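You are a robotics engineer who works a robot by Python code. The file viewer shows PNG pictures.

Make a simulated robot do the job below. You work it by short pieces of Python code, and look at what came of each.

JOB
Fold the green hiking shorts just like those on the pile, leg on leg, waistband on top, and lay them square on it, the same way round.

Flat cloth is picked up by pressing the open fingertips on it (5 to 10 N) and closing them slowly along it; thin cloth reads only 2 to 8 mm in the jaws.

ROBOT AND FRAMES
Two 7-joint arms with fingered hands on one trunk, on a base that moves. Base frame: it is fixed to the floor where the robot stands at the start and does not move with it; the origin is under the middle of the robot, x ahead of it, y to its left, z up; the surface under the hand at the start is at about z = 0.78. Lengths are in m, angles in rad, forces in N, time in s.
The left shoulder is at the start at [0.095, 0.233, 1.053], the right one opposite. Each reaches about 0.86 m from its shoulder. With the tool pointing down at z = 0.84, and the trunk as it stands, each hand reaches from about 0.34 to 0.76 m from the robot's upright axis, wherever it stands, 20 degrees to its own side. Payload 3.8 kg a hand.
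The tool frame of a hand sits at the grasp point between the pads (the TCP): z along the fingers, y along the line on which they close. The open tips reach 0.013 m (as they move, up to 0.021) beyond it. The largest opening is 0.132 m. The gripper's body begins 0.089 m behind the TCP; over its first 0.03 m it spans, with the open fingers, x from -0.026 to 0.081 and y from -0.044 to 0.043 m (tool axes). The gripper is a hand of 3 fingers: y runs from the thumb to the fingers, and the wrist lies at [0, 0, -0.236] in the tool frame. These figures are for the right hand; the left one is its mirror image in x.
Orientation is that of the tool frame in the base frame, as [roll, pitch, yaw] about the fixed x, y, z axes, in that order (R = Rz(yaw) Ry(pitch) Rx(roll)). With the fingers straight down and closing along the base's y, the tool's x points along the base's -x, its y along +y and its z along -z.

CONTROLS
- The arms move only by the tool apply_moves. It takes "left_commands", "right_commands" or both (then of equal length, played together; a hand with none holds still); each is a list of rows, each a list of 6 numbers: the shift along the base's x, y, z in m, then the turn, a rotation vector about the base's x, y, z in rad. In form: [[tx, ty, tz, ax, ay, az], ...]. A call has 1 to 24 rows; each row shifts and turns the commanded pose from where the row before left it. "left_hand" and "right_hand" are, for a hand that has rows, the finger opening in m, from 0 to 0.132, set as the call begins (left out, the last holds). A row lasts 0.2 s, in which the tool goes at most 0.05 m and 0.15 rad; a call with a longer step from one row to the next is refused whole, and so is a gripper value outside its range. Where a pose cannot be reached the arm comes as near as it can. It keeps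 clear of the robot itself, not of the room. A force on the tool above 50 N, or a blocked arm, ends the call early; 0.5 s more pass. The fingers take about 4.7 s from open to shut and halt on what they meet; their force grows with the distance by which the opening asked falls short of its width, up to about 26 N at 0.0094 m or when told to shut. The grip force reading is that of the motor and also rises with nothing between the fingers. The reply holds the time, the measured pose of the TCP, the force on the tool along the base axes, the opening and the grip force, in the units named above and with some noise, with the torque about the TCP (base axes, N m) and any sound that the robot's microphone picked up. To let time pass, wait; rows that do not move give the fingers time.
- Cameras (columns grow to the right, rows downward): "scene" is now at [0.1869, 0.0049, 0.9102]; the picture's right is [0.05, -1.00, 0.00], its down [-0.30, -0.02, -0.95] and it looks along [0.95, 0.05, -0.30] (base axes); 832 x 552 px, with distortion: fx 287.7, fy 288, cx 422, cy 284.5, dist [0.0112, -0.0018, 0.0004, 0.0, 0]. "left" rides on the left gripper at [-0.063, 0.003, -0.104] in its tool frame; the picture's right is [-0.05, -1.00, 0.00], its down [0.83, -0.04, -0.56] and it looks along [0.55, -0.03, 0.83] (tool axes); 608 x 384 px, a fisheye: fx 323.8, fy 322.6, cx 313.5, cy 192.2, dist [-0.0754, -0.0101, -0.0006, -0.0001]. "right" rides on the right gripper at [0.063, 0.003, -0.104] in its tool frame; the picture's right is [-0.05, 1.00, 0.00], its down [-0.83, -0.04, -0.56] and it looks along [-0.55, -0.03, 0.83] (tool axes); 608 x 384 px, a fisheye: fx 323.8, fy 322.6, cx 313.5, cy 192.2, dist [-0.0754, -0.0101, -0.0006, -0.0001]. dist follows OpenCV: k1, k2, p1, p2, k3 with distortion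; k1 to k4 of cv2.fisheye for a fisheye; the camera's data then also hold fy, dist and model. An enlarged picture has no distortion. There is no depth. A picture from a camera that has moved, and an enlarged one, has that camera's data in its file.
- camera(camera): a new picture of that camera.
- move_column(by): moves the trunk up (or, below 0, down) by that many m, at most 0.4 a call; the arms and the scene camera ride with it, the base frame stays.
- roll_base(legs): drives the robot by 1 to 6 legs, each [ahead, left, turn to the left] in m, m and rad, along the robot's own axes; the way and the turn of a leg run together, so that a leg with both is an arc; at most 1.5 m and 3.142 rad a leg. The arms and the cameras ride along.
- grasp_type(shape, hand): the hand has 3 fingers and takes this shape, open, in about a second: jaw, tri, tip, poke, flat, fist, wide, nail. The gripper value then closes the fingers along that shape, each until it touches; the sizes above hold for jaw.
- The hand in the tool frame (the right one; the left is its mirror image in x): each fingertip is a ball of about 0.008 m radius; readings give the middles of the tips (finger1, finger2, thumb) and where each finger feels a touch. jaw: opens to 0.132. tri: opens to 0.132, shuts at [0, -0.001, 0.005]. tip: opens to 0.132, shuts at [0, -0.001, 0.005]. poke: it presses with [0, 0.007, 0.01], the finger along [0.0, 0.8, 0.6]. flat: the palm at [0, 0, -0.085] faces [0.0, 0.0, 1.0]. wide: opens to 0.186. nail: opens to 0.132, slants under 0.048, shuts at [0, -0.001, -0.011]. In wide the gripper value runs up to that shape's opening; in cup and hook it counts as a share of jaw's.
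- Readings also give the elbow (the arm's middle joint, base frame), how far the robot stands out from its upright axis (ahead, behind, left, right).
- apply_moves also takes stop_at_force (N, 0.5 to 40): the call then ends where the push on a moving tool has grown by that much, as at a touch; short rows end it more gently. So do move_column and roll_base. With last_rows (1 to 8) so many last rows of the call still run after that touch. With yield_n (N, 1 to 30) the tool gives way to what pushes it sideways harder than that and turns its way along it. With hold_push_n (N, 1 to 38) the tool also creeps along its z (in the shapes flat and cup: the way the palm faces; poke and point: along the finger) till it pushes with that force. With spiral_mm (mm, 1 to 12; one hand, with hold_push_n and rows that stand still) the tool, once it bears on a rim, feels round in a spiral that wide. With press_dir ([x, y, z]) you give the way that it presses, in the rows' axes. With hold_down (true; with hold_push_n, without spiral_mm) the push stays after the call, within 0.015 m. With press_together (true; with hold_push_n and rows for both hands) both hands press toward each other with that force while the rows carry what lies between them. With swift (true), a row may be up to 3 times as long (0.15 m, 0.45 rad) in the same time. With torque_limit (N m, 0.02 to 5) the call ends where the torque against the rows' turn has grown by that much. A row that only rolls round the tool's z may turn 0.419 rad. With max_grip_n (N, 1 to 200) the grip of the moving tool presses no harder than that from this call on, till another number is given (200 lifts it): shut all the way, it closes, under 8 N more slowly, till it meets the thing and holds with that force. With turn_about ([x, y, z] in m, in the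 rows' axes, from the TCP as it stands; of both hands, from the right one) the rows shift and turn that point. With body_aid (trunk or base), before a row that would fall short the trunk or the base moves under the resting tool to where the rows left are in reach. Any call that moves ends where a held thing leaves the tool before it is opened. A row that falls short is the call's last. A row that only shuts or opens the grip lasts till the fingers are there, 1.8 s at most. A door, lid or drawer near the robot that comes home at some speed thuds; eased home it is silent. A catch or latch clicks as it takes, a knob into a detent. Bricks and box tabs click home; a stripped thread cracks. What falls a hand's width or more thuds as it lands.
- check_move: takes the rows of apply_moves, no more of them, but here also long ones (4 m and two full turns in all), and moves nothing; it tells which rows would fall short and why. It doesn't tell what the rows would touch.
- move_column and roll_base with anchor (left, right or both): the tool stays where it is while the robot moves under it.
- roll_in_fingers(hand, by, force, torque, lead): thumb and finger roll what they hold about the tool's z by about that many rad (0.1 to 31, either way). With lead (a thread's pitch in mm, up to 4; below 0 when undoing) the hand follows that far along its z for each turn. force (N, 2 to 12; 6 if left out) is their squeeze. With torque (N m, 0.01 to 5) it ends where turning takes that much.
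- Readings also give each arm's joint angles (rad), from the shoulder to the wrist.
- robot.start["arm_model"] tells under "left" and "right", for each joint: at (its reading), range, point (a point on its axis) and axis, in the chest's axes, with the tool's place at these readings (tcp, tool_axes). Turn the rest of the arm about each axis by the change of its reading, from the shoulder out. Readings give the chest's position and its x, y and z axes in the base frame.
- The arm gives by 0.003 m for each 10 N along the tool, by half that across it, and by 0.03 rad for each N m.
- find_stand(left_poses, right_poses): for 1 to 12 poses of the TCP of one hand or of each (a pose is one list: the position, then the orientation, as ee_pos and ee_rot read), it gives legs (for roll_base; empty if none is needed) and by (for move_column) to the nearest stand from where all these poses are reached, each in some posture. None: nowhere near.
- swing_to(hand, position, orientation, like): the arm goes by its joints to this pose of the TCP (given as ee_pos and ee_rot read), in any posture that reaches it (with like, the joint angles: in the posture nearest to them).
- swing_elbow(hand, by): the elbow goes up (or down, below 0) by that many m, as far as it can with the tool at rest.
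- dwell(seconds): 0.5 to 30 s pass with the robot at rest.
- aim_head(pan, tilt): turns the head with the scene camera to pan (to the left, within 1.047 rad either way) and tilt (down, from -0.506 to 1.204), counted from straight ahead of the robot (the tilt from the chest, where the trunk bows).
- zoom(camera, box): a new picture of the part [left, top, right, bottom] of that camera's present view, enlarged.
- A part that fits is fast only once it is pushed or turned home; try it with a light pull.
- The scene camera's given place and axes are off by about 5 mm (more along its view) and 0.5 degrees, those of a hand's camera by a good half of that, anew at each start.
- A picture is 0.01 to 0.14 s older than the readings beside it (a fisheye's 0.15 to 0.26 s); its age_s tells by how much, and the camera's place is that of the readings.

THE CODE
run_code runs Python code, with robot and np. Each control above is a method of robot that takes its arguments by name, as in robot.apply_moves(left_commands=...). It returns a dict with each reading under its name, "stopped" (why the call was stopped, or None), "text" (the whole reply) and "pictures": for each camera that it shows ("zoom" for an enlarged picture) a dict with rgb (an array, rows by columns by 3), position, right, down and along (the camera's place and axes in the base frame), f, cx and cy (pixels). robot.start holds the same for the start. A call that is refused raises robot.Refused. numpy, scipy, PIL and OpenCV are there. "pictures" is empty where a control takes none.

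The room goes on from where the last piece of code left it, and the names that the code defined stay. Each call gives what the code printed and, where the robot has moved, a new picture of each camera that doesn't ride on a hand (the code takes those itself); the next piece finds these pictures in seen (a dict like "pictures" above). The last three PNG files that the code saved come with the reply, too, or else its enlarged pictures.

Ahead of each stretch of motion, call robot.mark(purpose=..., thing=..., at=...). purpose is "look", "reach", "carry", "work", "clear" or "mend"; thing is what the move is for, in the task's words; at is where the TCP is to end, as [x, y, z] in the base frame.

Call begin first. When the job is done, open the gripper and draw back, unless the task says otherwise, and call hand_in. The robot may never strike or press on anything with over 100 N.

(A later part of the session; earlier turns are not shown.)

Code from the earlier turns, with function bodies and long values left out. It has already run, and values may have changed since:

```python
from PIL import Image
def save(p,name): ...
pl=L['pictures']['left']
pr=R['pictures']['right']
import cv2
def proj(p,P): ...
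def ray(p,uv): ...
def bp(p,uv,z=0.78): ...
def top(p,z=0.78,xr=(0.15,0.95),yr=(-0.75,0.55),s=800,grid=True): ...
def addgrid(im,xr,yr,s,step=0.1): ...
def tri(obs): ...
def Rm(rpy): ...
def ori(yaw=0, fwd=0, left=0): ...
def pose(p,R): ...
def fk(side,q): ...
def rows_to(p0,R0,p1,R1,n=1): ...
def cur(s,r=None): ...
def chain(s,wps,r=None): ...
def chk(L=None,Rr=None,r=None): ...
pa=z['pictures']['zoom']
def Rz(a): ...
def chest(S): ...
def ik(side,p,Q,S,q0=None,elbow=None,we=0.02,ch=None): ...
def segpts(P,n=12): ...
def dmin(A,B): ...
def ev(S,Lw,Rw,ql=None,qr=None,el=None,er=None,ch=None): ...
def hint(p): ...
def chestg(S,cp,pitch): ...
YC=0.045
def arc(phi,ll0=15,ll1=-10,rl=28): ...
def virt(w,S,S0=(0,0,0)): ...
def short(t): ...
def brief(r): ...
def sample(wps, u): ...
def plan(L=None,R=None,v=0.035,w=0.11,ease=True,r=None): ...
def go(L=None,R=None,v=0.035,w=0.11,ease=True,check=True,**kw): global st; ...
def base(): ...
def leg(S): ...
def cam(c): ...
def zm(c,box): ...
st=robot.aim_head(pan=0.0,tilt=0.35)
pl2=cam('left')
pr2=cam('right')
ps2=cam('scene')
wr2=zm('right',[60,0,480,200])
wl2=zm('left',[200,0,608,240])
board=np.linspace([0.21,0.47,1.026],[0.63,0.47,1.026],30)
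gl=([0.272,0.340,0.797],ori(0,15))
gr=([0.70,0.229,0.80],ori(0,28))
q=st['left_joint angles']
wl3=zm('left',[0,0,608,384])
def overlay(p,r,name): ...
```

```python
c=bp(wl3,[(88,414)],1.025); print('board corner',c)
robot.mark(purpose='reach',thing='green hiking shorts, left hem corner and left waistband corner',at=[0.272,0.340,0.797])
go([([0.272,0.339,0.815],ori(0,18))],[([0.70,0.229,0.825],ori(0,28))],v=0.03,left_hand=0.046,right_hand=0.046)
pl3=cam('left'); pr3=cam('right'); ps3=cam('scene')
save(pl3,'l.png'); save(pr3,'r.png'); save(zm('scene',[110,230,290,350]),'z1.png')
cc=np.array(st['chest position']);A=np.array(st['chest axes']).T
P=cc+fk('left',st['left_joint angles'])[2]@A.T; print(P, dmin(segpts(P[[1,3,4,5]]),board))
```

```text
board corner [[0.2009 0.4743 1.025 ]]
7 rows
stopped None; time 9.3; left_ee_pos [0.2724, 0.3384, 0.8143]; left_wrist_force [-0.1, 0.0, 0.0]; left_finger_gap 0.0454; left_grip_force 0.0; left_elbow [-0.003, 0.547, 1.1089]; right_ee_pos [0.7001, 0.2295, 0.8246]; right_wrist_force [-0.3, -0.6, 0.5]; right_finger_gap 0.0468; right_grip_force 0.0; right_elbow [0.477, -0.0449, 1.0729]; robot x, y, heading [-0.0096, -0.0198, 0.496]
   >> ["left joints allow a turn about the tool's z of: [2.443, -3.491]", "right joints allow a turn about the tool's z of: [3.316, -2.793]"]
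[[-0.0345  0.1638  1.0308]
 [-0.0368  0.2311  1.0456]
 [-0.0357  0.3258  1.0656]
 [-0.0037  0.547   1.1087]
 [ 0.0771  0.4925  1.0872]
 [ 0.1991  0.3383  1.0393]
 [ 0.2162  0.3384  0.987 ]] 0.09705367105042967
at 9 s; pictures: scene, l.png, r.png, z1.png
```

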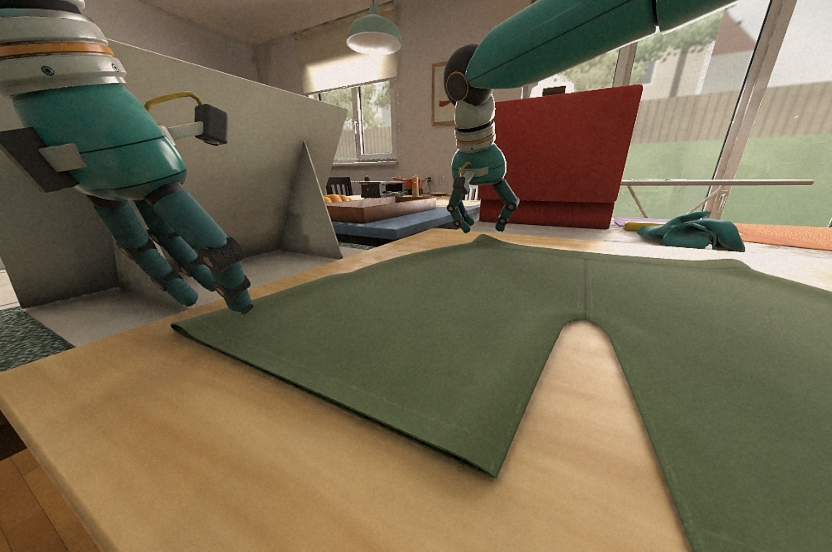

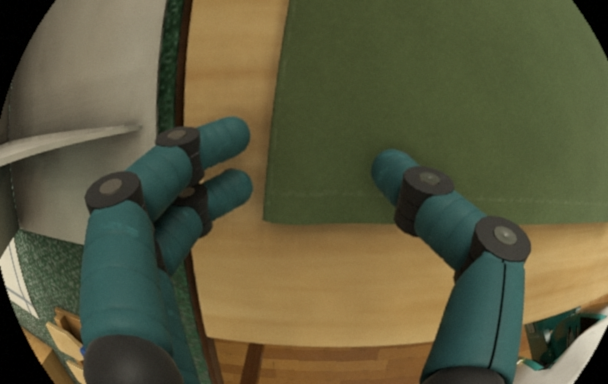

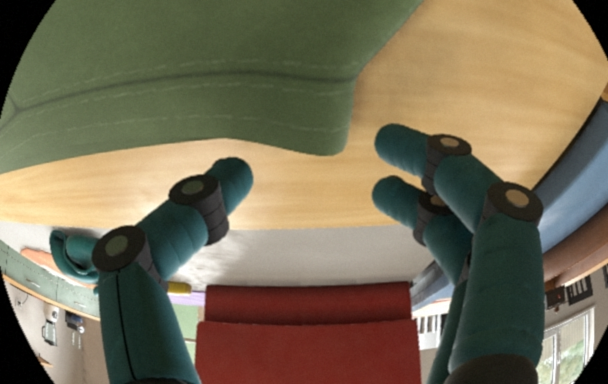

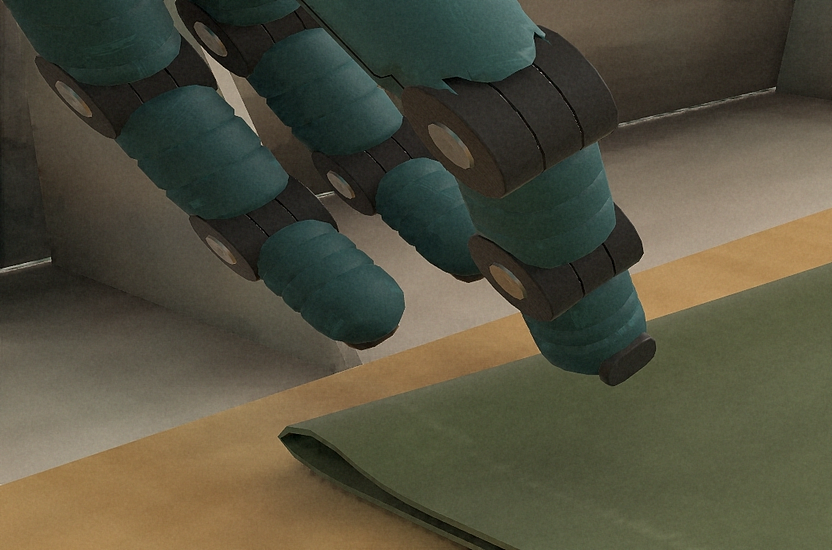

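```python
print('waist corner',tri([(pr2,(338,95)),(pr3,(338,154))]),bp(pr3,[(346,147),(355,80),(228,139)],0.795))
print('waist kink',tri([(pr2,(270,88)),(pr3,(228,139))]))
print('hem corner',tri([(pl2,(284,151)),(pl3,(264,220))]),bp(pl3,[(264,220),(271,140),(277,80)],0.791))
def tips(s,r=None):
    r=r or st; p,Q=cur(s,r); return p+Q.apply(r[s+'_fingertips'])
print(tips('left'));print(tips('right'))
print(proj(pl3,tips('left')),proj(pr3,tips('right')),proj(ps3,tips('left')),proj(ps3,tips('right')))
save(zm('scene',[420,170,560,263]),'z1.png')
```

```text
waist corner (array([0.7152, 0.2416, 0.8044]), [0.001, 0.001]) [[0.7227 0.2453 0.795 ]
 [0.6787 0.2472 0.795 ]
 [0.7114 0.1894 0.795 ]]
waist kink (array([0.7013, 0.1959, 0.8057]), [0.0029, 0.0029])
hem corner (array([0.2455, 0.3582, 0.7934]), [0.0009, 0.0009]) [[0.2449 0.3594 0.791 ]
 [0.2829 0.3565 0.791 ]
 [0.31   0.3549 0.791 ]]
[[0.2852 0.3694 0.8128]
 [0.2624 0.3687 0.8053]
 [0.2734 0.3069 0.8109]]
[[0.6914 0.2602 0.8148]
 [0.7132 0.2605 0.8252]
 [0.7022 0.1972 0.8216]]
[[231.7162 139.9818]
 [237.6445 191.905 ]
 [390.4675 175.4038]] [[392.485  139.0722]
 [388.2976 190.5281]
 [232.3563 175.698 ]] [[206.929  284.3189]
 [181.3135 300.1511]
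 [234.0209 303.0863]] [[465.2383 229.6315]
 [469.1985 222.8475]
 [499.3224 227.7496]]
at 9 s; pictures: z1.png
```

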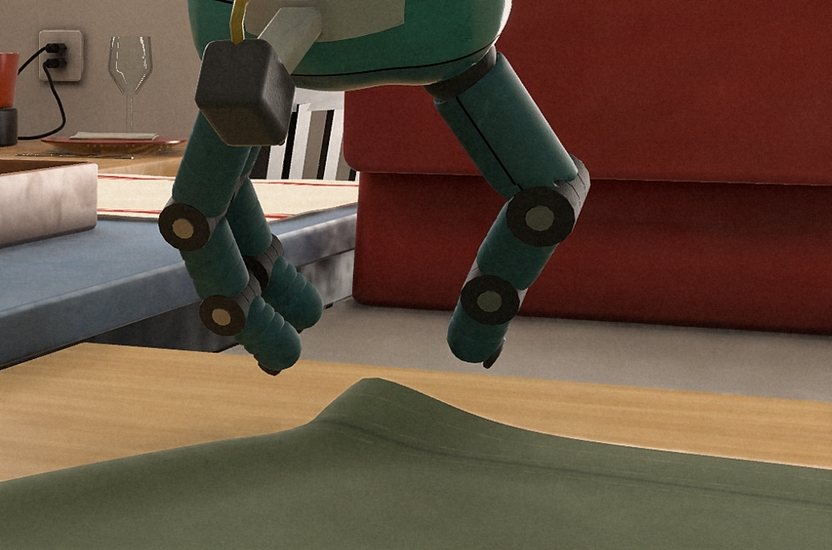

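```python
robot.mark(purpose='reach',thing='green hiking shorts, left hem corner and left waistband corner',at=[0.272,0.340,0.796])
go([([0.272,0.341,0.803],ori(0,18))],[([0.690,0.232,0.806],ori(0,28))],v=0.012)
Z=[0,0,0,0,0,0]
st=robot.apply_moves(left_commands=[Z]*6,right_commands=[Z]*6,hold_push_n=6,press_dir=[0,0,-1]); brief(st)
print(st['text'])
print(tips('left'));print(tips('right'))
save(zm('scene',[110,240,290,360]),'z1.png'); save(zm('scene',[420,180,560,273]),'z2.png'); save(cam('right'),'r.png')
```

```text
2 rows
stopped None; time 10.2; left_ee_pos [0.2719, 0.3416, 0.8032]; left_wrist_force [-0.3, -0.2, 0.3]; left_finger_gap 0.0454; left_grip_force 0.0; left_elbow [-0.004, 0.5479, 1.1031]; right_ee_pos [0.6897, 0.2317, 0.8063]; right_wrist_force [-0.3, -0.7, 0.3]; right_finger_gap 0.0468; right_grip_force 0.0; right_elbow [0.478, -0.046, 1.0639]; robot x, y, heading [-0.0095, -0.0198, 0.496]
   >> ["left joints allow a turn about the tool's z of: [2.443, -3.491]", "right joints allow a turn about the tool's z of: [3.142, -2.793]"]
stopped None; time 11.5; left_ee_pos [0.2718, 0.3422, 0.8]; left_wrist_force [-0.4, 0.4, 5.9]; left_finger_gap 0.0454; left_grip_force 0.1; left_elbow [-0.002, 0.5481, 1.101]; right_ee_pos [0.6897, 0.2326, 0.8026]; right_wrist_force [0.1, -0.7, 6.0]; right_finger_gap 0.0464; right_grip_force 0.0; right_elbow [0.4779, -0.0459, 1.0621]; robot x, y, heading [-0.0096, -0.0198, 0.496]
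   >> ["left joints allow a turn about the tool's z of: [2.443, -3.491]", "right joints allow a turn about the tool's z of: [3.142, -2.793]"]
time: 11.5
left_ee_pos: [0.2718, 0.3422, 0.8]
left_ee_rot: [3.133, 0.318, -3.138]
left_wrist_force: [-0.4, 0.4, 5.9]
left_mean force: [-0.4, 0.18, 3.8]
left_torque: [0.19, 0.06, 0.0]
left_finger_gap: 0.0454
left_grip_force: 0.1
left_shape: jaw
left_fingertips: [[-0.0116, 0.031, 0.0054], [0.0124, 0.0303, 0.0055], [0.0, -0.0315, 0.0035]]
left_touch: [-, [0.0165, 0.0306, 0.0134], -]
left_joint angles: [1.963, 1.515, -1.52, 2.473, -1.869, 1.134, -0.565]
left_elbow: [-0.002, 0.5481, 1.101]
right_ee_pos: [0.6897, 0.2326, 0.8026]
right_ee_rot: [3.129, 0.494, 3.131]
right_wrist_force: [0.1, -0.7, 6.0]
right_mean force: [0.05, -0.55, 3.36]
right_torque: [0.24, 0.06, 0.03]
right_finger_gap: 0.0464
right_grip_force: 0.0
right_shape: jaw
right_fingertips: [[0.0115, 0.0294, 0.0055], [-0.012, 0.0309, 0.0056], [-0.0003, -0.0323, 0.0036]]
right_touch: [[0.016, 0.0297, 0.0137], -, -]
right_joint angles: [2.101, 0.609, -1.597, 1.011, 1.281, -1.276, -0.117]
right_elbow: [0.4779, -0.0459, 1.0621]
left joints allow a turn about the tool's z of: [2.443, -3.491]
right joints allow a turn about the tool's z of: [3.142, -2.793]
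trunk travel left (down, up): [-0.341, 0.14]
robot x, y, heading: [-0.0096, -0.0198, 0.496]
stands out: [0.78, 0.28, 0.57, 0.33]
chest position: [0.0319, 0.002, 1.0405]
chest axes: [[0.7651, 0.411, -0.4957], [-0.4732, 0.881, 0.0001], [0.4368, 0.2345, 0.8685]]
head pan, tilt: [0.0, 0.349]
[[0.2843 0.3733 0.7988]
 [0.2616 0.3725 0.7911]
 [0.2731 0.3107 0.7964]]
[[0.6823 0.2621 0.7926]
 [0.7031 0.2634 0.8037]
 [0.6915 0.2003 0.7992]]
at 12 s; pictures: scene, z1.png, z2.png, r.png
```

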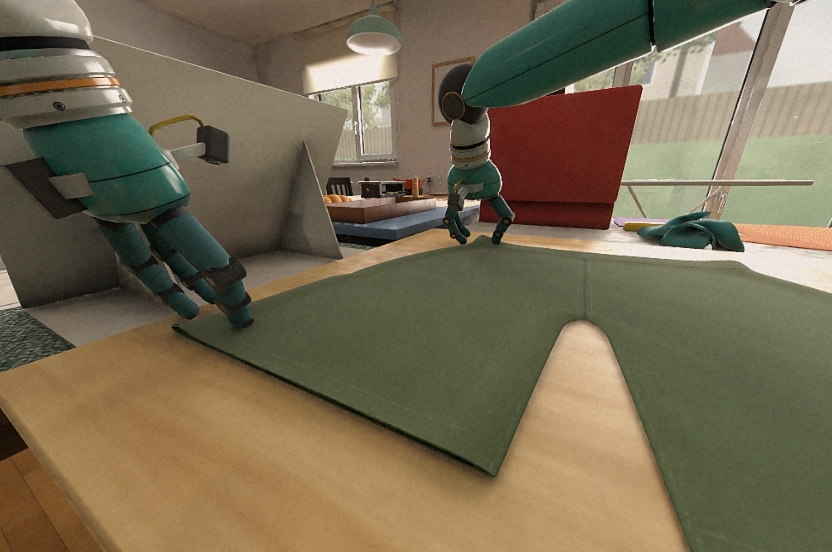

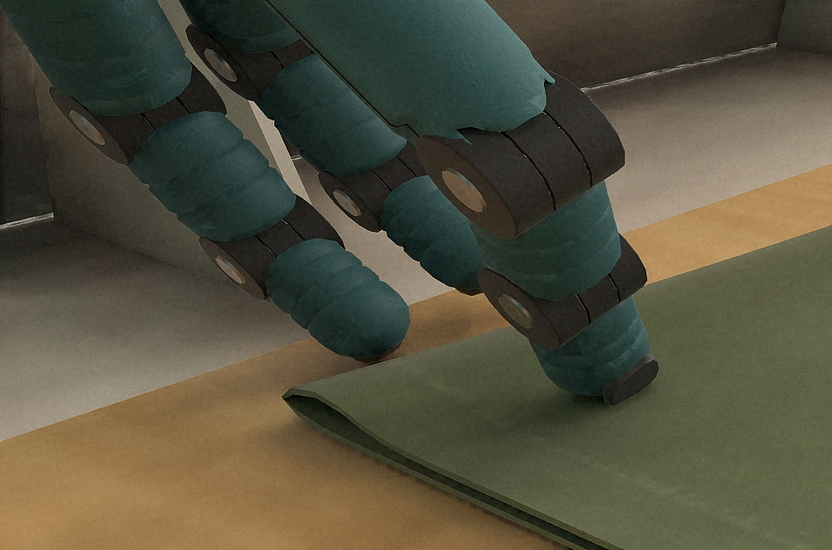

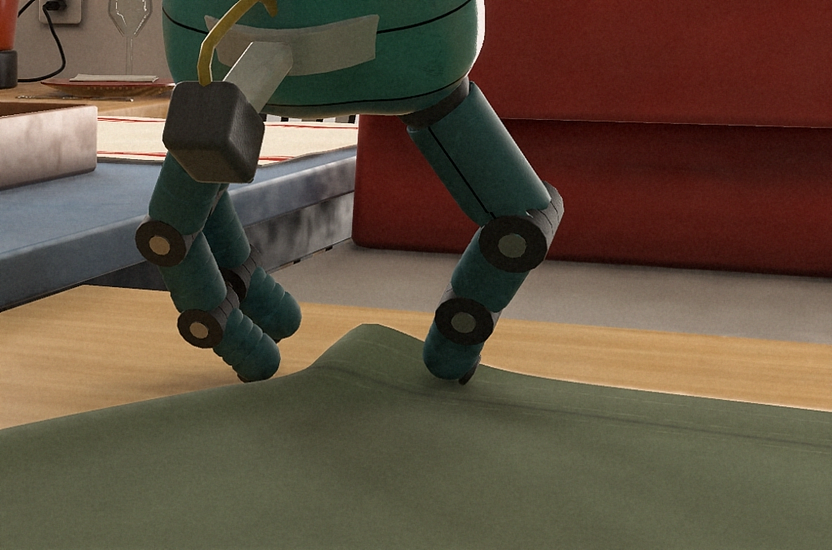

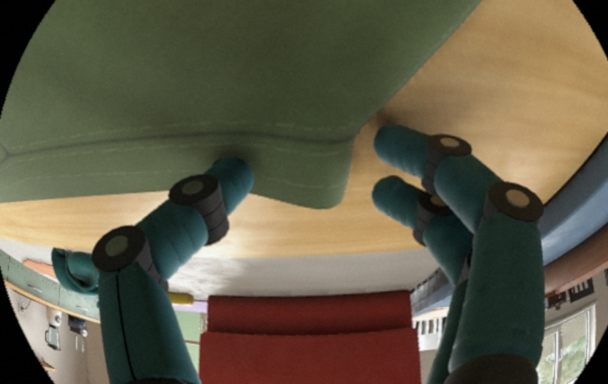

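```python
robot.mark(purpose='reach',thing='green hiking shorts, left hem corner and left waistband corner',at=[0.272,0.342,0.797])
st=robot.apply_moves(left_commands=[[0,0,-0.0009,0.035,0,0]]*2+[Z]*2,right_commands=[[0,0,-0.0012,0.047,0,0]]*2+[Z]*2,hold_push_n=6,press_dir=[0,0,-1]); brief(st)
print(st.get('left_touch'),st.get('right_touch'),st['left_torque'],st['right_torque'])
print(tips('left'));print(tips('right'))
save(zm('scene',[110,240,290,360]),'z1.png'); save(zm('scene',[420,180,560,273]),'z2.png')
```

```text
stopped None; time 12.8; left_ee_pos [0.2719, 0.3404, 0.7993]; left_wrist_force [0.6, -0.6, 6.8]; left_finger_gap 0.0461; left_grip_force 0.0; left_elbow [0.0119, 0.547, 1.099]; right_ee_pos [0.6895, 0.2314, 0.8009]; right_wrist_force [-0.7, -1.4, 7.2]; right_finger_gap 0.0454; right_grip_force 0.0; right_elbow [0.487, -0.0658, 1.062]; robot x, y, heading [-0.0095, -0.0198, 0.496]
   >> ["left joints allow a turn about the tool's z of: [2.443, -3.491]", "right joints allow a turn about the tool's z of: [3.142, -2.967]"]
[None, None, [0.0045, -0.0352, 0.0139]] None [-0.2, 0.02, 0.02] [-0.13, 0.02, 0.04]
[[0.2845 0.3715 0.7998]
 [0.2617 0.3712 0.7922]
 [0.2731 0.3092 0.794 ]]
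[[0.6828 0.263  0.7919]
 [0.7028 0.2621 0.8044]
 [0.6914 0.1995 0.7951]]
at 13 s; pictures: scene, z1.png, z2.png
```

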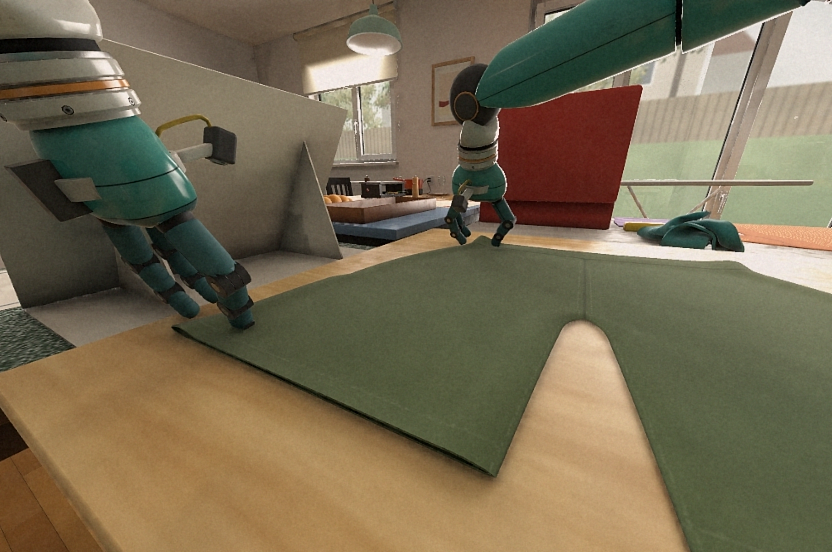

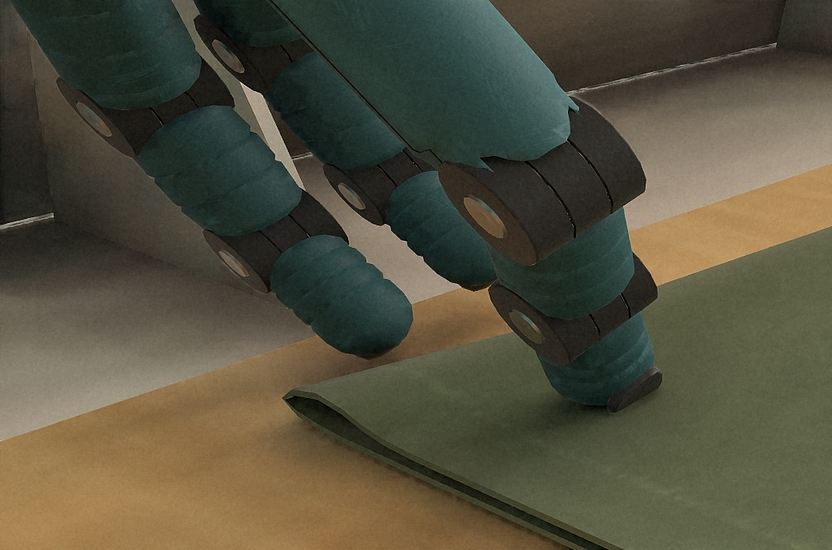

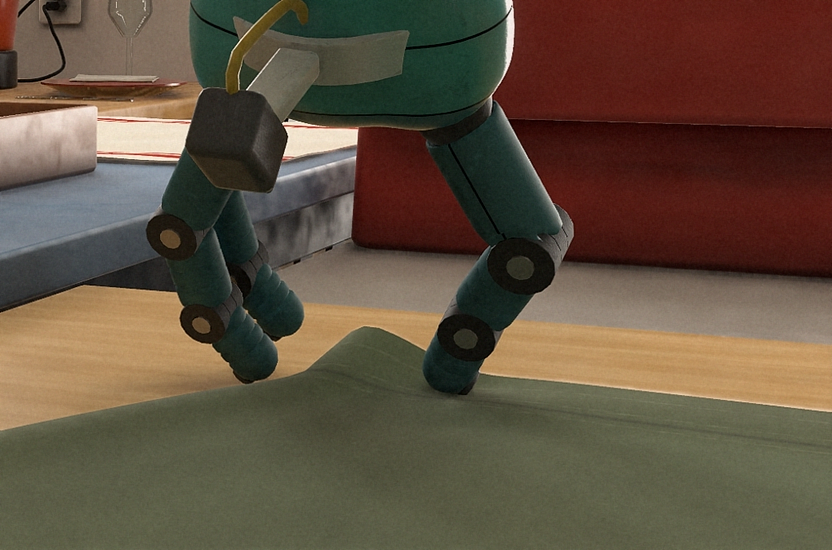

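```python
robot.mark(purpose='work',thing='green hiking shorts, pinch the left side seam at hem and waistband',at=[0.272,0.322,0.799])
rows=[[0,-0.0023,0,0,0,0]]*8+[Z]*3
st=robot.apply_moves(left_commands=rows,right_commands=rows,left_hand=0,right_hand=0,hold_push_n=6,press_dir=[0,0,-1]); brief(st)
print(st.get('left_touch'),st.get('right_touch'),st['left_torque'],st['right_torque'])
print(tips('left'));print(tips('right'))
save(zm('scene',[130,240,310,360]),'z1.png'); save(zm('scene',[420,180,560,273]),'z2.png')
Image.fromarray(np.vstack([cam('left')['rgb'],cam('right')['rgb']]).astype(np.uint8)).save('z3.png')
```

```text
stopped None; time 15.5; left_ee_pos [0.272, 0.3235, 0.8004]; left_wrist_force [0.4, 3.1, 7.0]; left_finger_gap 0.0; left_grip_force 0.0; left_elbow [0.0321, 0.5431, 1.096]; right_ee_pos [0.6889, 0.2159, 0.8025]; right_wrist_force [-1.2, 2.0, 7.7]; right_finger_gap 0.0; right_grip_force 0.0; right_elbow [0.494, -0.0869, 1.065]; robot x, y, heading [-0.0095, -0.0198, 0.496]
   >> ["left joints allow a turn about the tool's z of: [2.443, -3.665]", "right joints allow a turn about the tool's z of: [3.142, -2.967]"]
[None, [0.0159, 0.0071, 0.015], None] [[0.0156, 0.0153, 0.0166], None, None] [0.07, 0.07, -0.05] [0.25, 0.07, 0.03]
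[[0.2855 0.3253 0.7988]
 [0.2625 0.332  0.7919]
 [0.2741 0.3166 0.7963]]
[[0.6821 0.2325 0.793 ]
 [0.7025 0.2212 0.8031]
 [0.6909 0.2082 0.798 ]]
at 16 s; pictures: scene, z1.png, z2.png, z3.png
```

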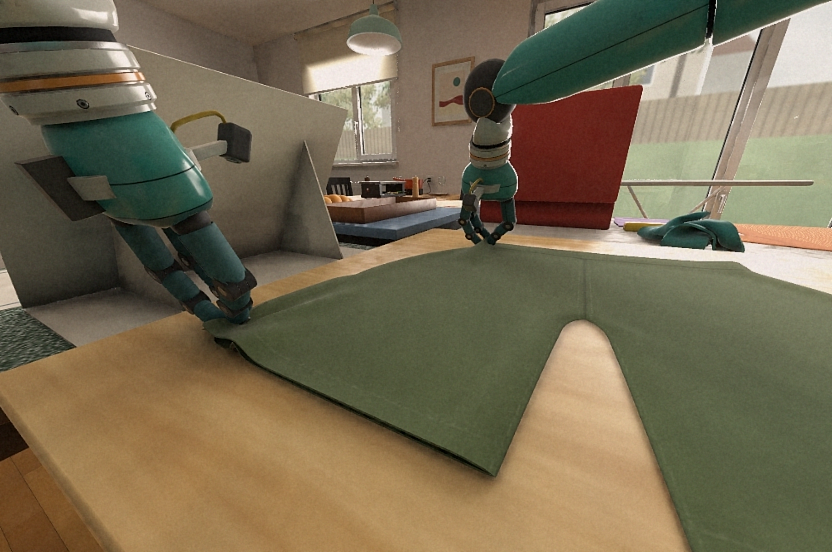

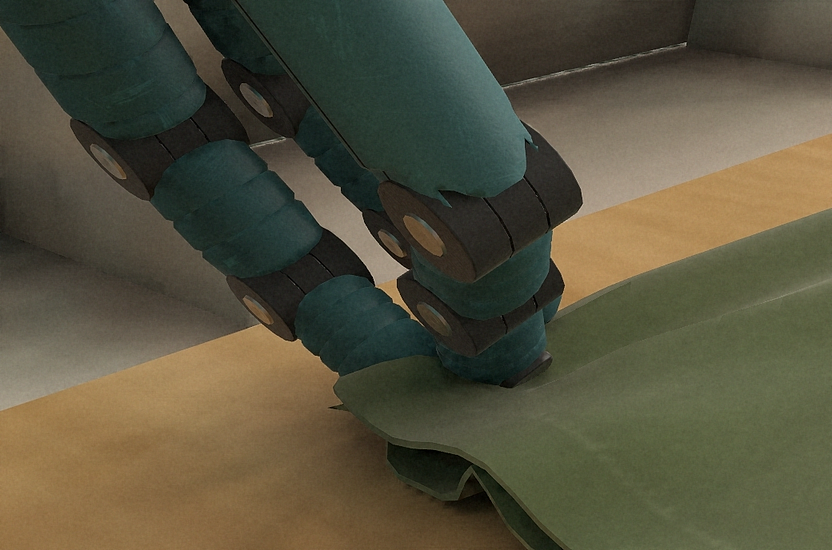

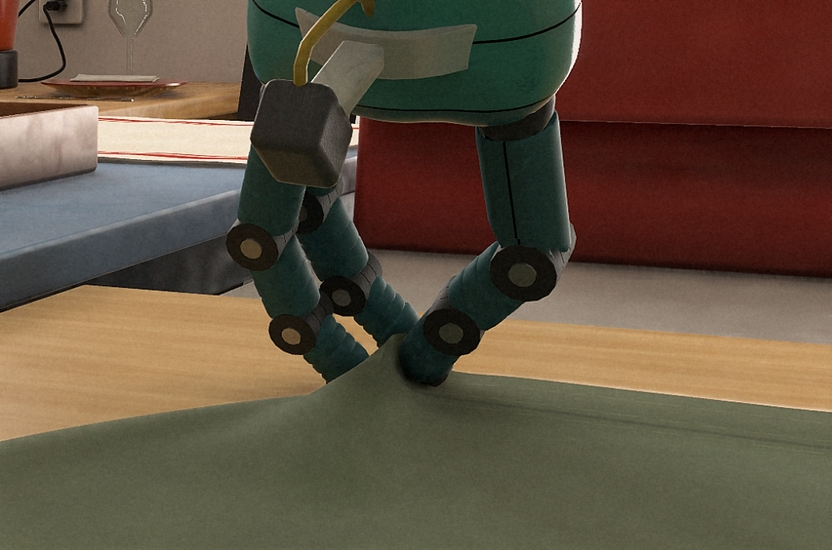

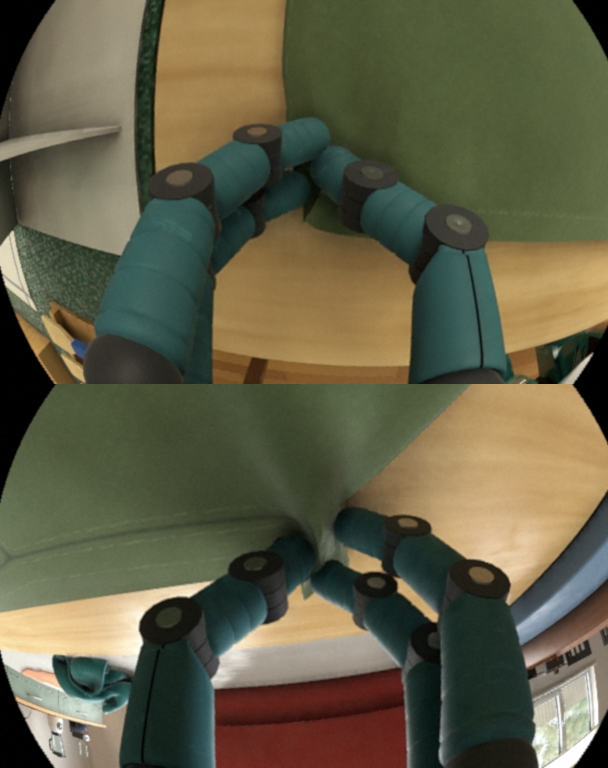

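```python
robot.mark(purpose='work',thing='green hiking shorts, fold the left leg onto the right leg',at=[0.272,0.32,0.84])
rows=[[0,0,0.004,0,0,0]]+[[0,-0.0005,0.008,0,0,0]]*4
st=robot.apply_moves(left_commands=rows,right_commands=[[0,0,0.003,0,0,0]]+[[0,-0.0005,0.006,0,0,0]]*4); brief(st)
print(st.get('left_touch'),st.get('right_touch'),st['left_fingertips'],st['right_fingertips'])
save(zm('scene',[130,210,310,360]),'z1.png'); save(zm('scene',[420,170,560,273]),'z2.png')
Image.fromarray(np.vstack([cam('left')['rgb'],cam('right')['rgb']]).astype(np.uint8)).save('z3.png')
```

```text
stopped None; time 17.2; left_ee_pos [0.2716, 0.3215, 0.8347]; left_wrist_force [0.4, -0.2, -0.2]; left_finger_gap 0.0; left_grip_force 11.5; left_elbow [0.027, 0.549, 1.0431]; right_ee_pos [0.6894, 0.2114, 0.8253]; right_wrist_force [-1.3, -0.8, 0.3]; right_finger_gap 0.0; right_grip_force 26.2; right_elbow [0.4939, -0.0909, 1.0773]; robot x, y, heading [-0.0096, -0.0198, 0.496]
   >> ["left joints allow a turn about the tool's z of: [2.443, -3.665]", "right joints allow a turn about the tool's z of: [3.142, -2.967]"]
None None [[-0.012, -0.0029, 0.0045], [0.0119, 0.0036, 0.0051], [-0.0002, -0.0036, 0.0027]] [[0.0116, 0.0063, 0.0057], [-0.0121, 0.0042, 0.006], [0.0011, -0.006, 0.0036]]
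at 18 s; pictures: scene, z1.png, z2.png, z3.png
```

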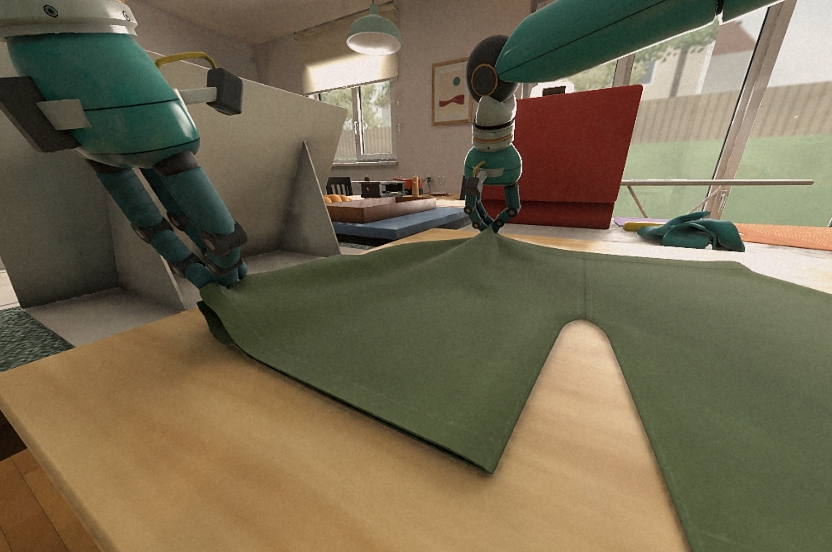

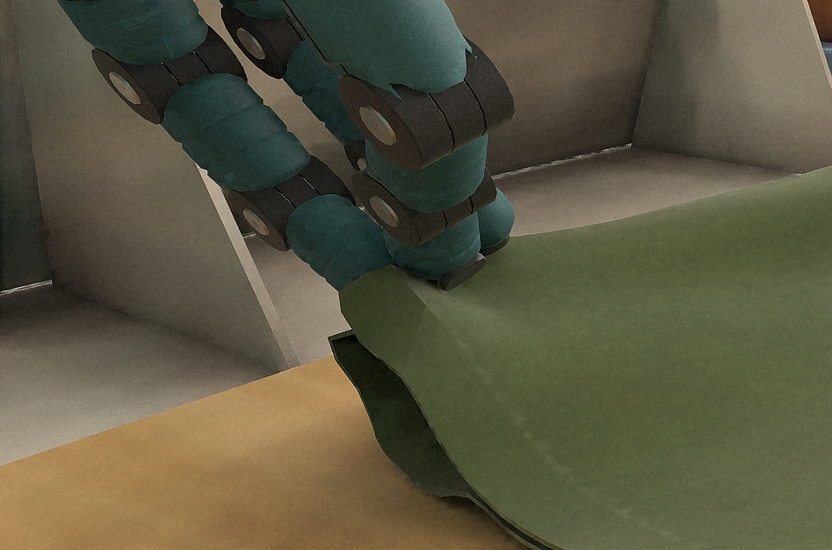

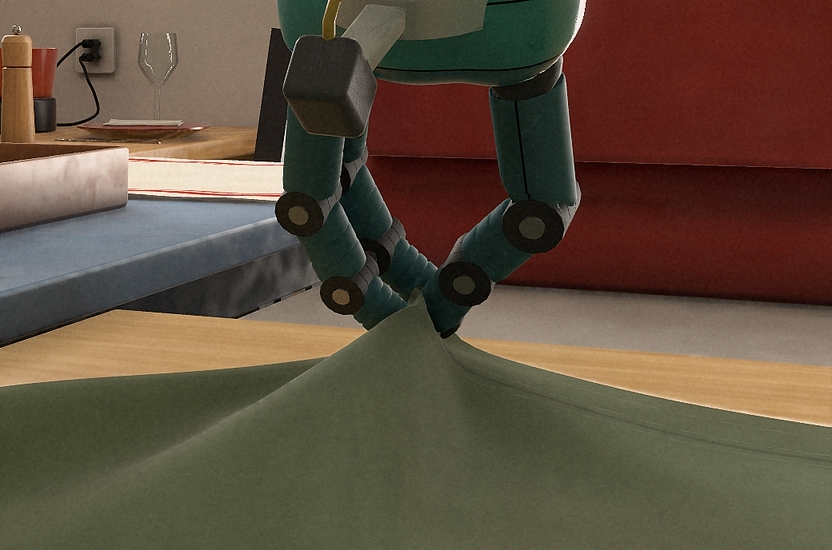

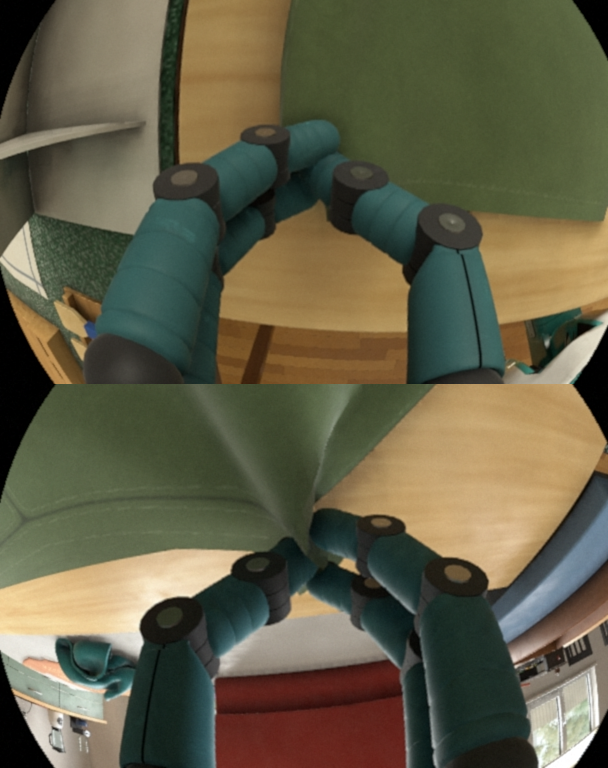

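```python
ZC=0.79
def nearw(phi,r,fw,lf,x=0.272): f=np.radians(phi); return ([x,YC+r*np.cos(f),ZC+r*np.sin(f)],ori(0,fw,lf))
def farw(phi,r,fw,lf,x=0.689): f=np.radians(phi); return ([x,YC+r*np.cos(f),ZC+r*np.sin(f)],ori(0,fw,lf))
Lw=[nearw(22,0.277,15,6),nearw(37,0.273,11,8),nearw(52,0.268,6,10),([0.272,0.145,1.030],ori(0,2,12))]
Rw=[farw(22,0.168,28,7),farw(33,0.166,28,9),farw(43,0.164,28,11),([0.689,0.145,0.918],ori(0,28,13))]
for a,b in zip(Lw,Rw): print(np.round(a[0],3),np.round(b[0],3),np.linalg.norm(np.array(a[0])-b[0]).round(3))
b0=base(); S2=(b0[0]-0.005,b0[1]-0.2,b0[2])
L2=[([0.272,-0.055,1.030],ori(0,2,12)),nearw(130,0.262,0,20),nearw(150,0.268,0,28),([0.272,-0.235,0.82],ori(0,0,35))]
R2=[([0.689,-0.055,0.918],ori(0,28,13)),farw(140,0.162,28,20),farw(155,0.162,28,28),([0.689,-0.12,0.82],ori(0,28,35))]
print(chk(Lw+[virt(w,S2,b0) for w in L2],Rw+[virt(w,S2,b0) for w in R2],st))
```

```text
[0.272 0.302 0.894] [0.689 0.201 0.853] 0.431
[0.272 0.263 0.954] [0.689 0.184 0.88 ] 0.431
[0.272 0.21  1.001] [0.689 0.165 0.902] 0.431
[0.272 0.145 1.03 ] [0.689 0.145 0.918] 0.432
left hand would fall short: row 8 (row 8: the arm would meet the other arm; short by 0.066 m and 0.07 rad; the last pose is in reach with the trunk moved by 0.05 m; with body_aid the robot looks for a place from which the rows are in reach)
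left fingertips at the last pose, as now bent (base frame): [[0.289, -0.035, 0.815], [0.265, -0.029, 0.818], [0.277, -0.037, 0.815]]
right fingertips at the last pose, as now bent (base frame): [[0.687, 0.091, 0.814], [0.708, 0.083, 0.822], [0.697, 0.077, 0.813]]
at 18 s; pictures: scene
```

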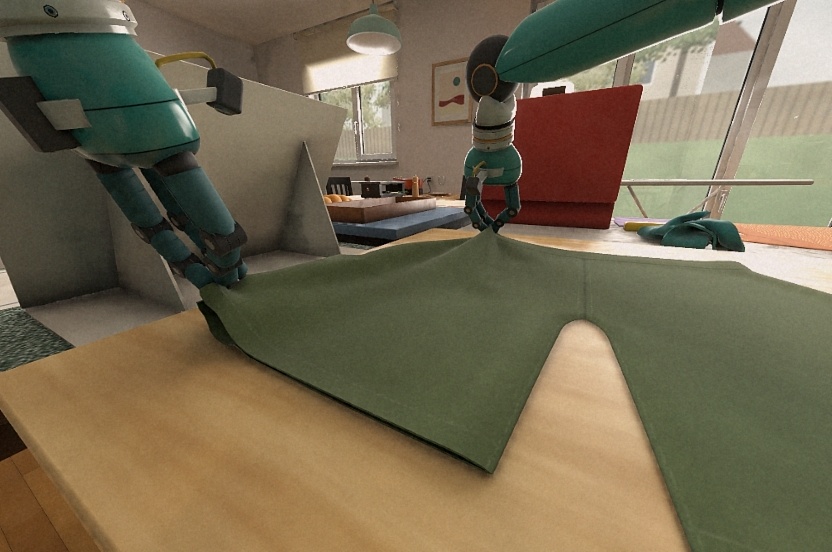

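```python
for dx,dy in ((-0.005,-0.2),(-0.005,-0.24),(-0.03,-0.24),(-0.02,-0.28)):
  for fw,lf in ((0,25),(-10,25),(-10,35),(0,35),(-10,45)):
    S2=(b0[0]+dx,b0[1]+dy,b0[2])
    L2=[nearw(130,0.262,fw,20),nearw(150,0.268,fw,lf-5),([0.272,-0.245,0.81],ori(0,fw,lf))]
    R2=[farw(140,0.162,28,20),farw(155,0.162,28,28),([0.689,-0.125,0.81],ori(0,28,35))]
    print(dx,dy,fw,lf,short(chk(Lw+[virt(w,S2,b0) for w in L2],Rw+[virt(w,S2,b0) for w in R2],st))[:150])
```

```text
-0.005 -0.2 0 25 left: row 7 (row 7: the arm would meet the other arm; short by 0.028 m and 0.017 rad
-0.005 -0.2 -10 25 ok
-0.005 -0.2 -10 35 left: row 7 (row 7: the arm would meet the other arm; short by 0.037 m and 0.017 rad
-0.005 -0.2 0 35 left: row 7 (row 7: the arm would meet the other arm; short by 0.085 m and 0.07 rad
-0.005 -0.2 -10 45 left: row 7 (row 7: the arm would meet the other arm; short by 0.1 m and 0.07 rad; no clear posture reaches the last pose from here; it does with the 
-0.005 -0.24 0 25 ok
-0.005 -0.24 -10 25 ok
-0.005 -0.24 -10 35 ok
-0.005 -0.24 0 35 left: row 7 (row 7: the arm would meet the other arm; short by 0.036 m and 0.017 rad
-0.005 -0.24 -10 45 ok
-0.03 -0.24 0 25 ok
-0.03 -0.24 -10 25 ok
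-0.03 -0.24 -10 35 ok
-0.03 -0.24 0 35 ok
-0.03 -0.24 -10 45 ok
-0.02 -0.28 0 25 ok
-0.02 -0.28 -10 25 ok
-0.02 -0.28 -10 35 ok
-0.02 -0.28 0 35 ok
-0.02 -0.28 -10 45 ok
at 18 s; pictures: scene
```

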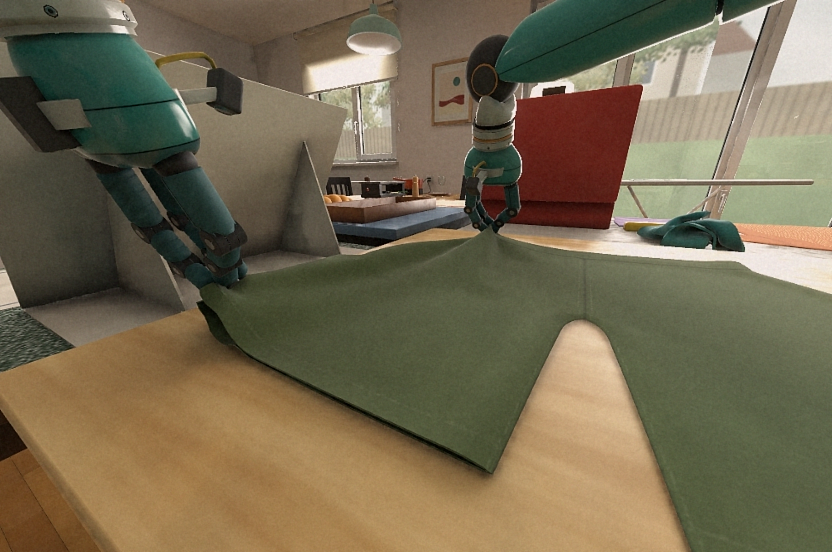

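```python
Lw=[nearw(22,0.277,14,6),nearw(36,0.273,9,8,0.273),nearw(50,0.268,4,10,0.275),([0.276,0.165,1.027],ori(0,-2,12))]
Rw=[farw(20,0.168,28,7),farw(28,0.167,28,10),farw(35,0.166,28,13,0.688),([0.686,0.167,0.900],ori(0,28,16))]
robot.mark(purpose='work',thing='green hiking shorts, fold the left leg onto the right leg',at=[0.276,0.165,1.027])
go(Lw,Rw,v=0.025)
```

```text
12 rows
stopped None; time 20.4; left_ee_pos [0.2761, 0.1641, 1.0263]; left_wrist_force [0.3, -0.4, -0.7]; left_finger_gap 0.0; left_grip_force 11.3; left_elbow [0.182, 0.3939, 1.2261]; right_ee_pos [0.6868, 0.1675, 0.8996]; right_wrist_force [-1.2, -0.9, 0.4]; right_finger_gap 0.0; right_grip_force 26.1; right_elbow [0.5031, -0.1799, 1.109]; robot x, y, heading [-0.0096, -0.0198, 0.496]
   >> ["left joints allow a turn about the tool's z of: [2.793, -3.491]", "right joints allow a turn about the tool's z of: [4.538, -2.967]"]
at 21 s; pictures: scene
```

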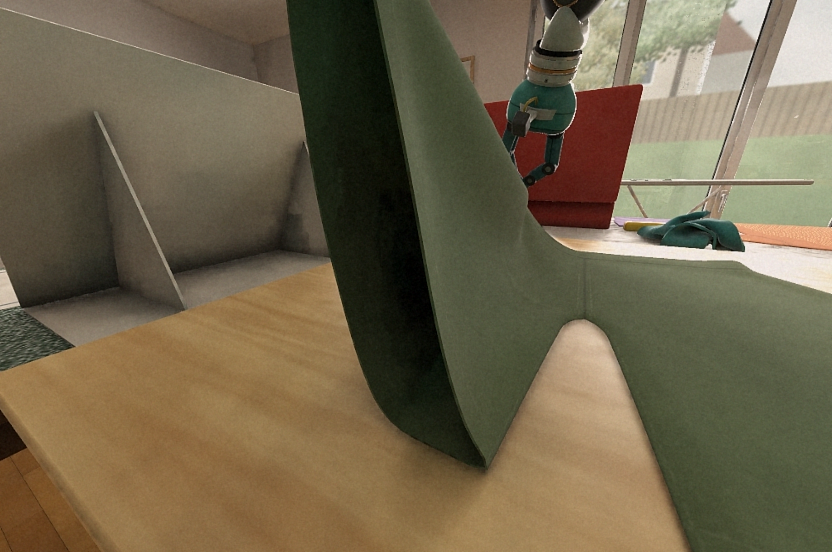

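```python
b0=base(); S2=(b0[0]-0.003,b0[1]-0.24,b0[2])
robot.mark(purpose='work',thing='green hiking shorts, fold the left leg onto the right leg',at=[0.273,-0.075,1.027])
st=robot.roll_base(legs=[leg(S2)]); brief(st)
pl4=cam('left'); pr4=cam('right'); ps4=cam('scene')
wl4=zm('left',[0,0,608,384]); wr4=zm('right',[0,0,608,384])
save(wl4,'l.png'); save(wr4,'r.png')
```

```text
stopped None; time 23.9; left_ee_pos [0.2732, -0.0722, 1.0257]; left_wrist_force [0.6, 0.0, -0.1]; left_finger_gap 0.0; left_grip_force 11.9; left_elbow [0.1791, 0.1591, 1.2251]; right_ee_pos [0.6835, -0.0693, 0.8998]; right_wrist_force [-0.9, -0.5, 0.7]; right_finger_gap 0.0; right_grip_force 26.1; right_elbow [0.4991, -0.4171, 1.109]; robot x, y, heading [-0.0112, -0.2594, 0.491]
at 25 s; pictures: scene, l.png, r.png
```

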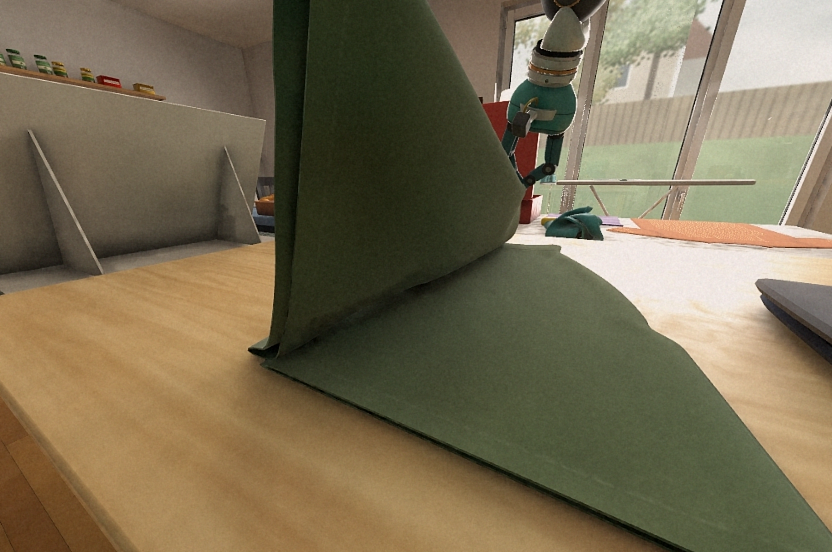

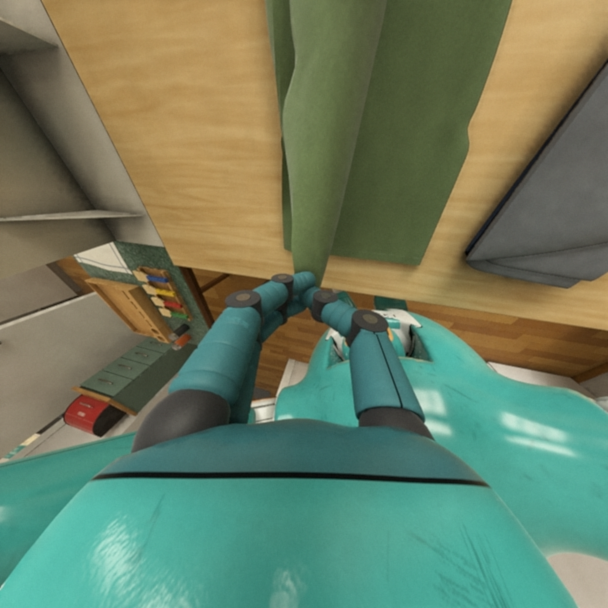

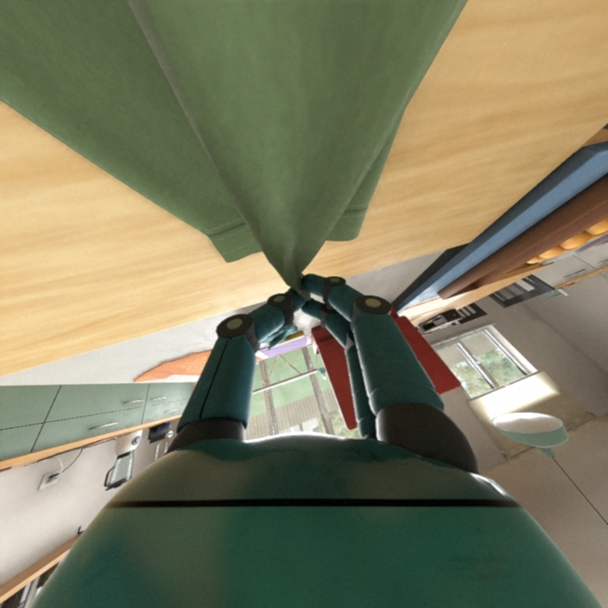

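```python
print('lower inner',bp(ps4,[(261,364)],0.789),'upper inner',bp(ps4,[(248,349)],0.797))
print('hem R outer',bp(wl4,[(419,266)],0.791),'waist R',tri([(wr4,(227,261)),(ps4,(559,245))]),bp(wr4,[(227,261)],0.803))
print('fold apex at waist',bp(wr4,[(357,240)],0.80))
print('pile',bp(wl4,[(466,257)],0.80))
save(zm('scene',[220,300,360,393]),'z1.png')
Image.fromarray(top(wl4,z=0.79,xr=(0.1,0.8),yr=(-0.7,0.2),s=1000)).save('z2.png')
save(zm('right',[150,0,480,250]),'z3.png')
```

```text
lower inner [[0.2453 0.0051 0.789 ]] upper inner [[0.2456 0.017  0.797 ]]
hem R outer [[ 0.2404 -0.275   0.791 ]] waist R (array([ 0.7128, -0.1442,  0.7965]), [0.0001, 0.0001]) [[ 0.7076 -0.1419  0.803 ]]
fold apex at waist [[0.7315 0.0483 0.8   ]]
pile [[ 0.2695 -0.3387  0.8   ]]
at 25 s; pictures: z1.png, z2.png, z3.png
```

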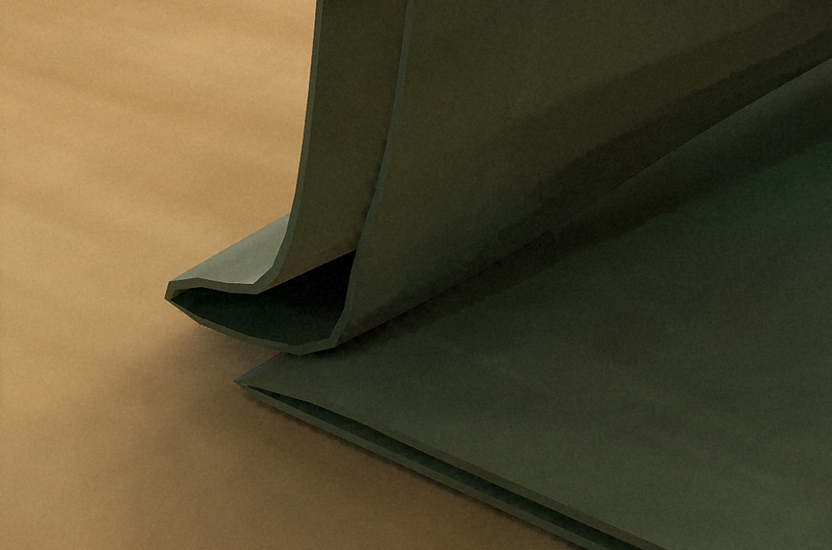

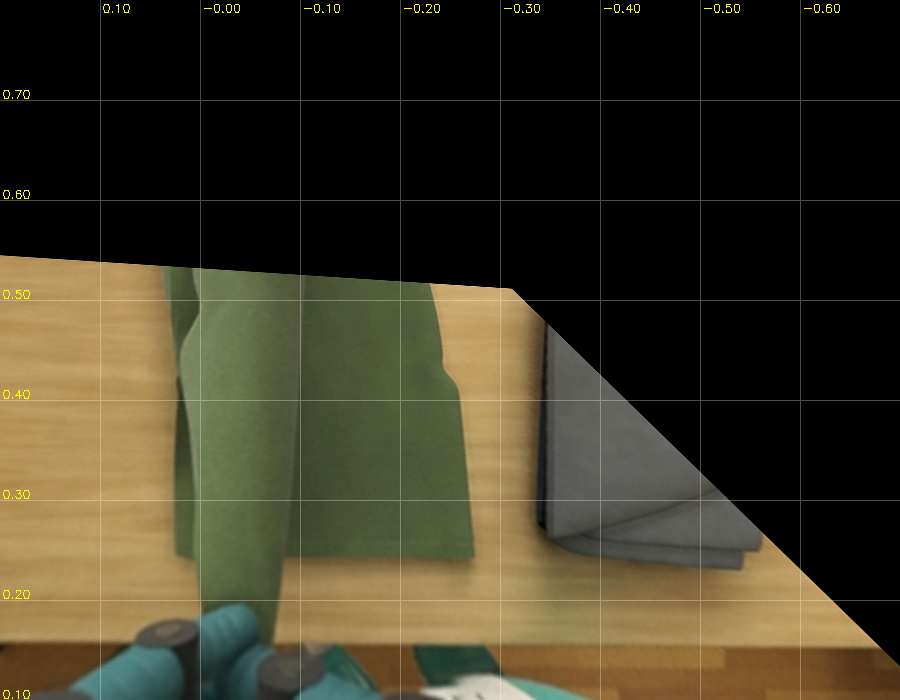

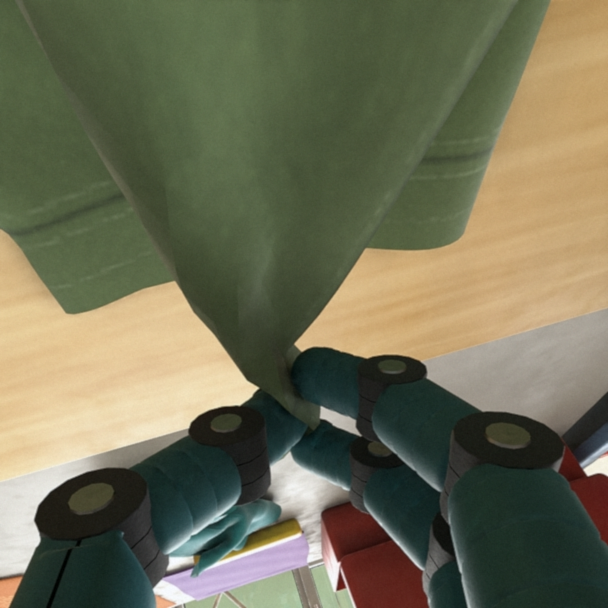

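```python
Lw=[nearw(130,0.264,-6,22),nearw(145,0.267,-9,32),nearw(158,0.270,-10,39),([0.272,-0.225,0.845],ori(0,-10,43))]
Rw=[farw(142,0.160,28,24,0.686),farw(150,0.160,28,32,0.687),farw(157,0.160,28,38,0.688),([0.688,-0.112,0.835],ori(0,28,42))]
robot.mark(purpose='work',thing='green hiking shorts, fold the left leg onto the right leg',at=[0.272,-0.225,0.845])
go(Lw,Rw,v=0.022)
pl5=cam('left'); pr5=cam('right'); ps5=cam('scene')
wl5=zm('left',[0,0,608,384]); wr5=zm('right',[0,0,608,384])
save(wl5,'l.png'); save(wr5,'r.png'); save(zm('scene',[470,160,620,270]),'z1.png')
```

```text
13 rows
stopped None; time 27.8; left_ee_pos [0.2711, -0.2253, 0.8444]; left_wrist_force [0.2, -0.3, 0.2]; left_finger_gap 0.0; left_grip_force 11.8; left_elbow [0.2519, -0.1182, 1.141]; right_ee_pos [0.6875, -0.1114, 0.8353]; right_wrist_force [-1.5, -0.8, 1.4]; right_finger_gap 0.0; right_grip_force 25.4; right_elbow [0.486, -0.5288, 1.0552]; robot x, y, heading [-0.0112, -0.2596, 0.491]
   >> ["left joints allow a turn about the tool's z of: [2.967, -3.316]", "right joints allow a turn about the tool's z of: [3.665, -4.538]"]
at 28 s; pictures: scene, l.png, r.png, z1.png
```

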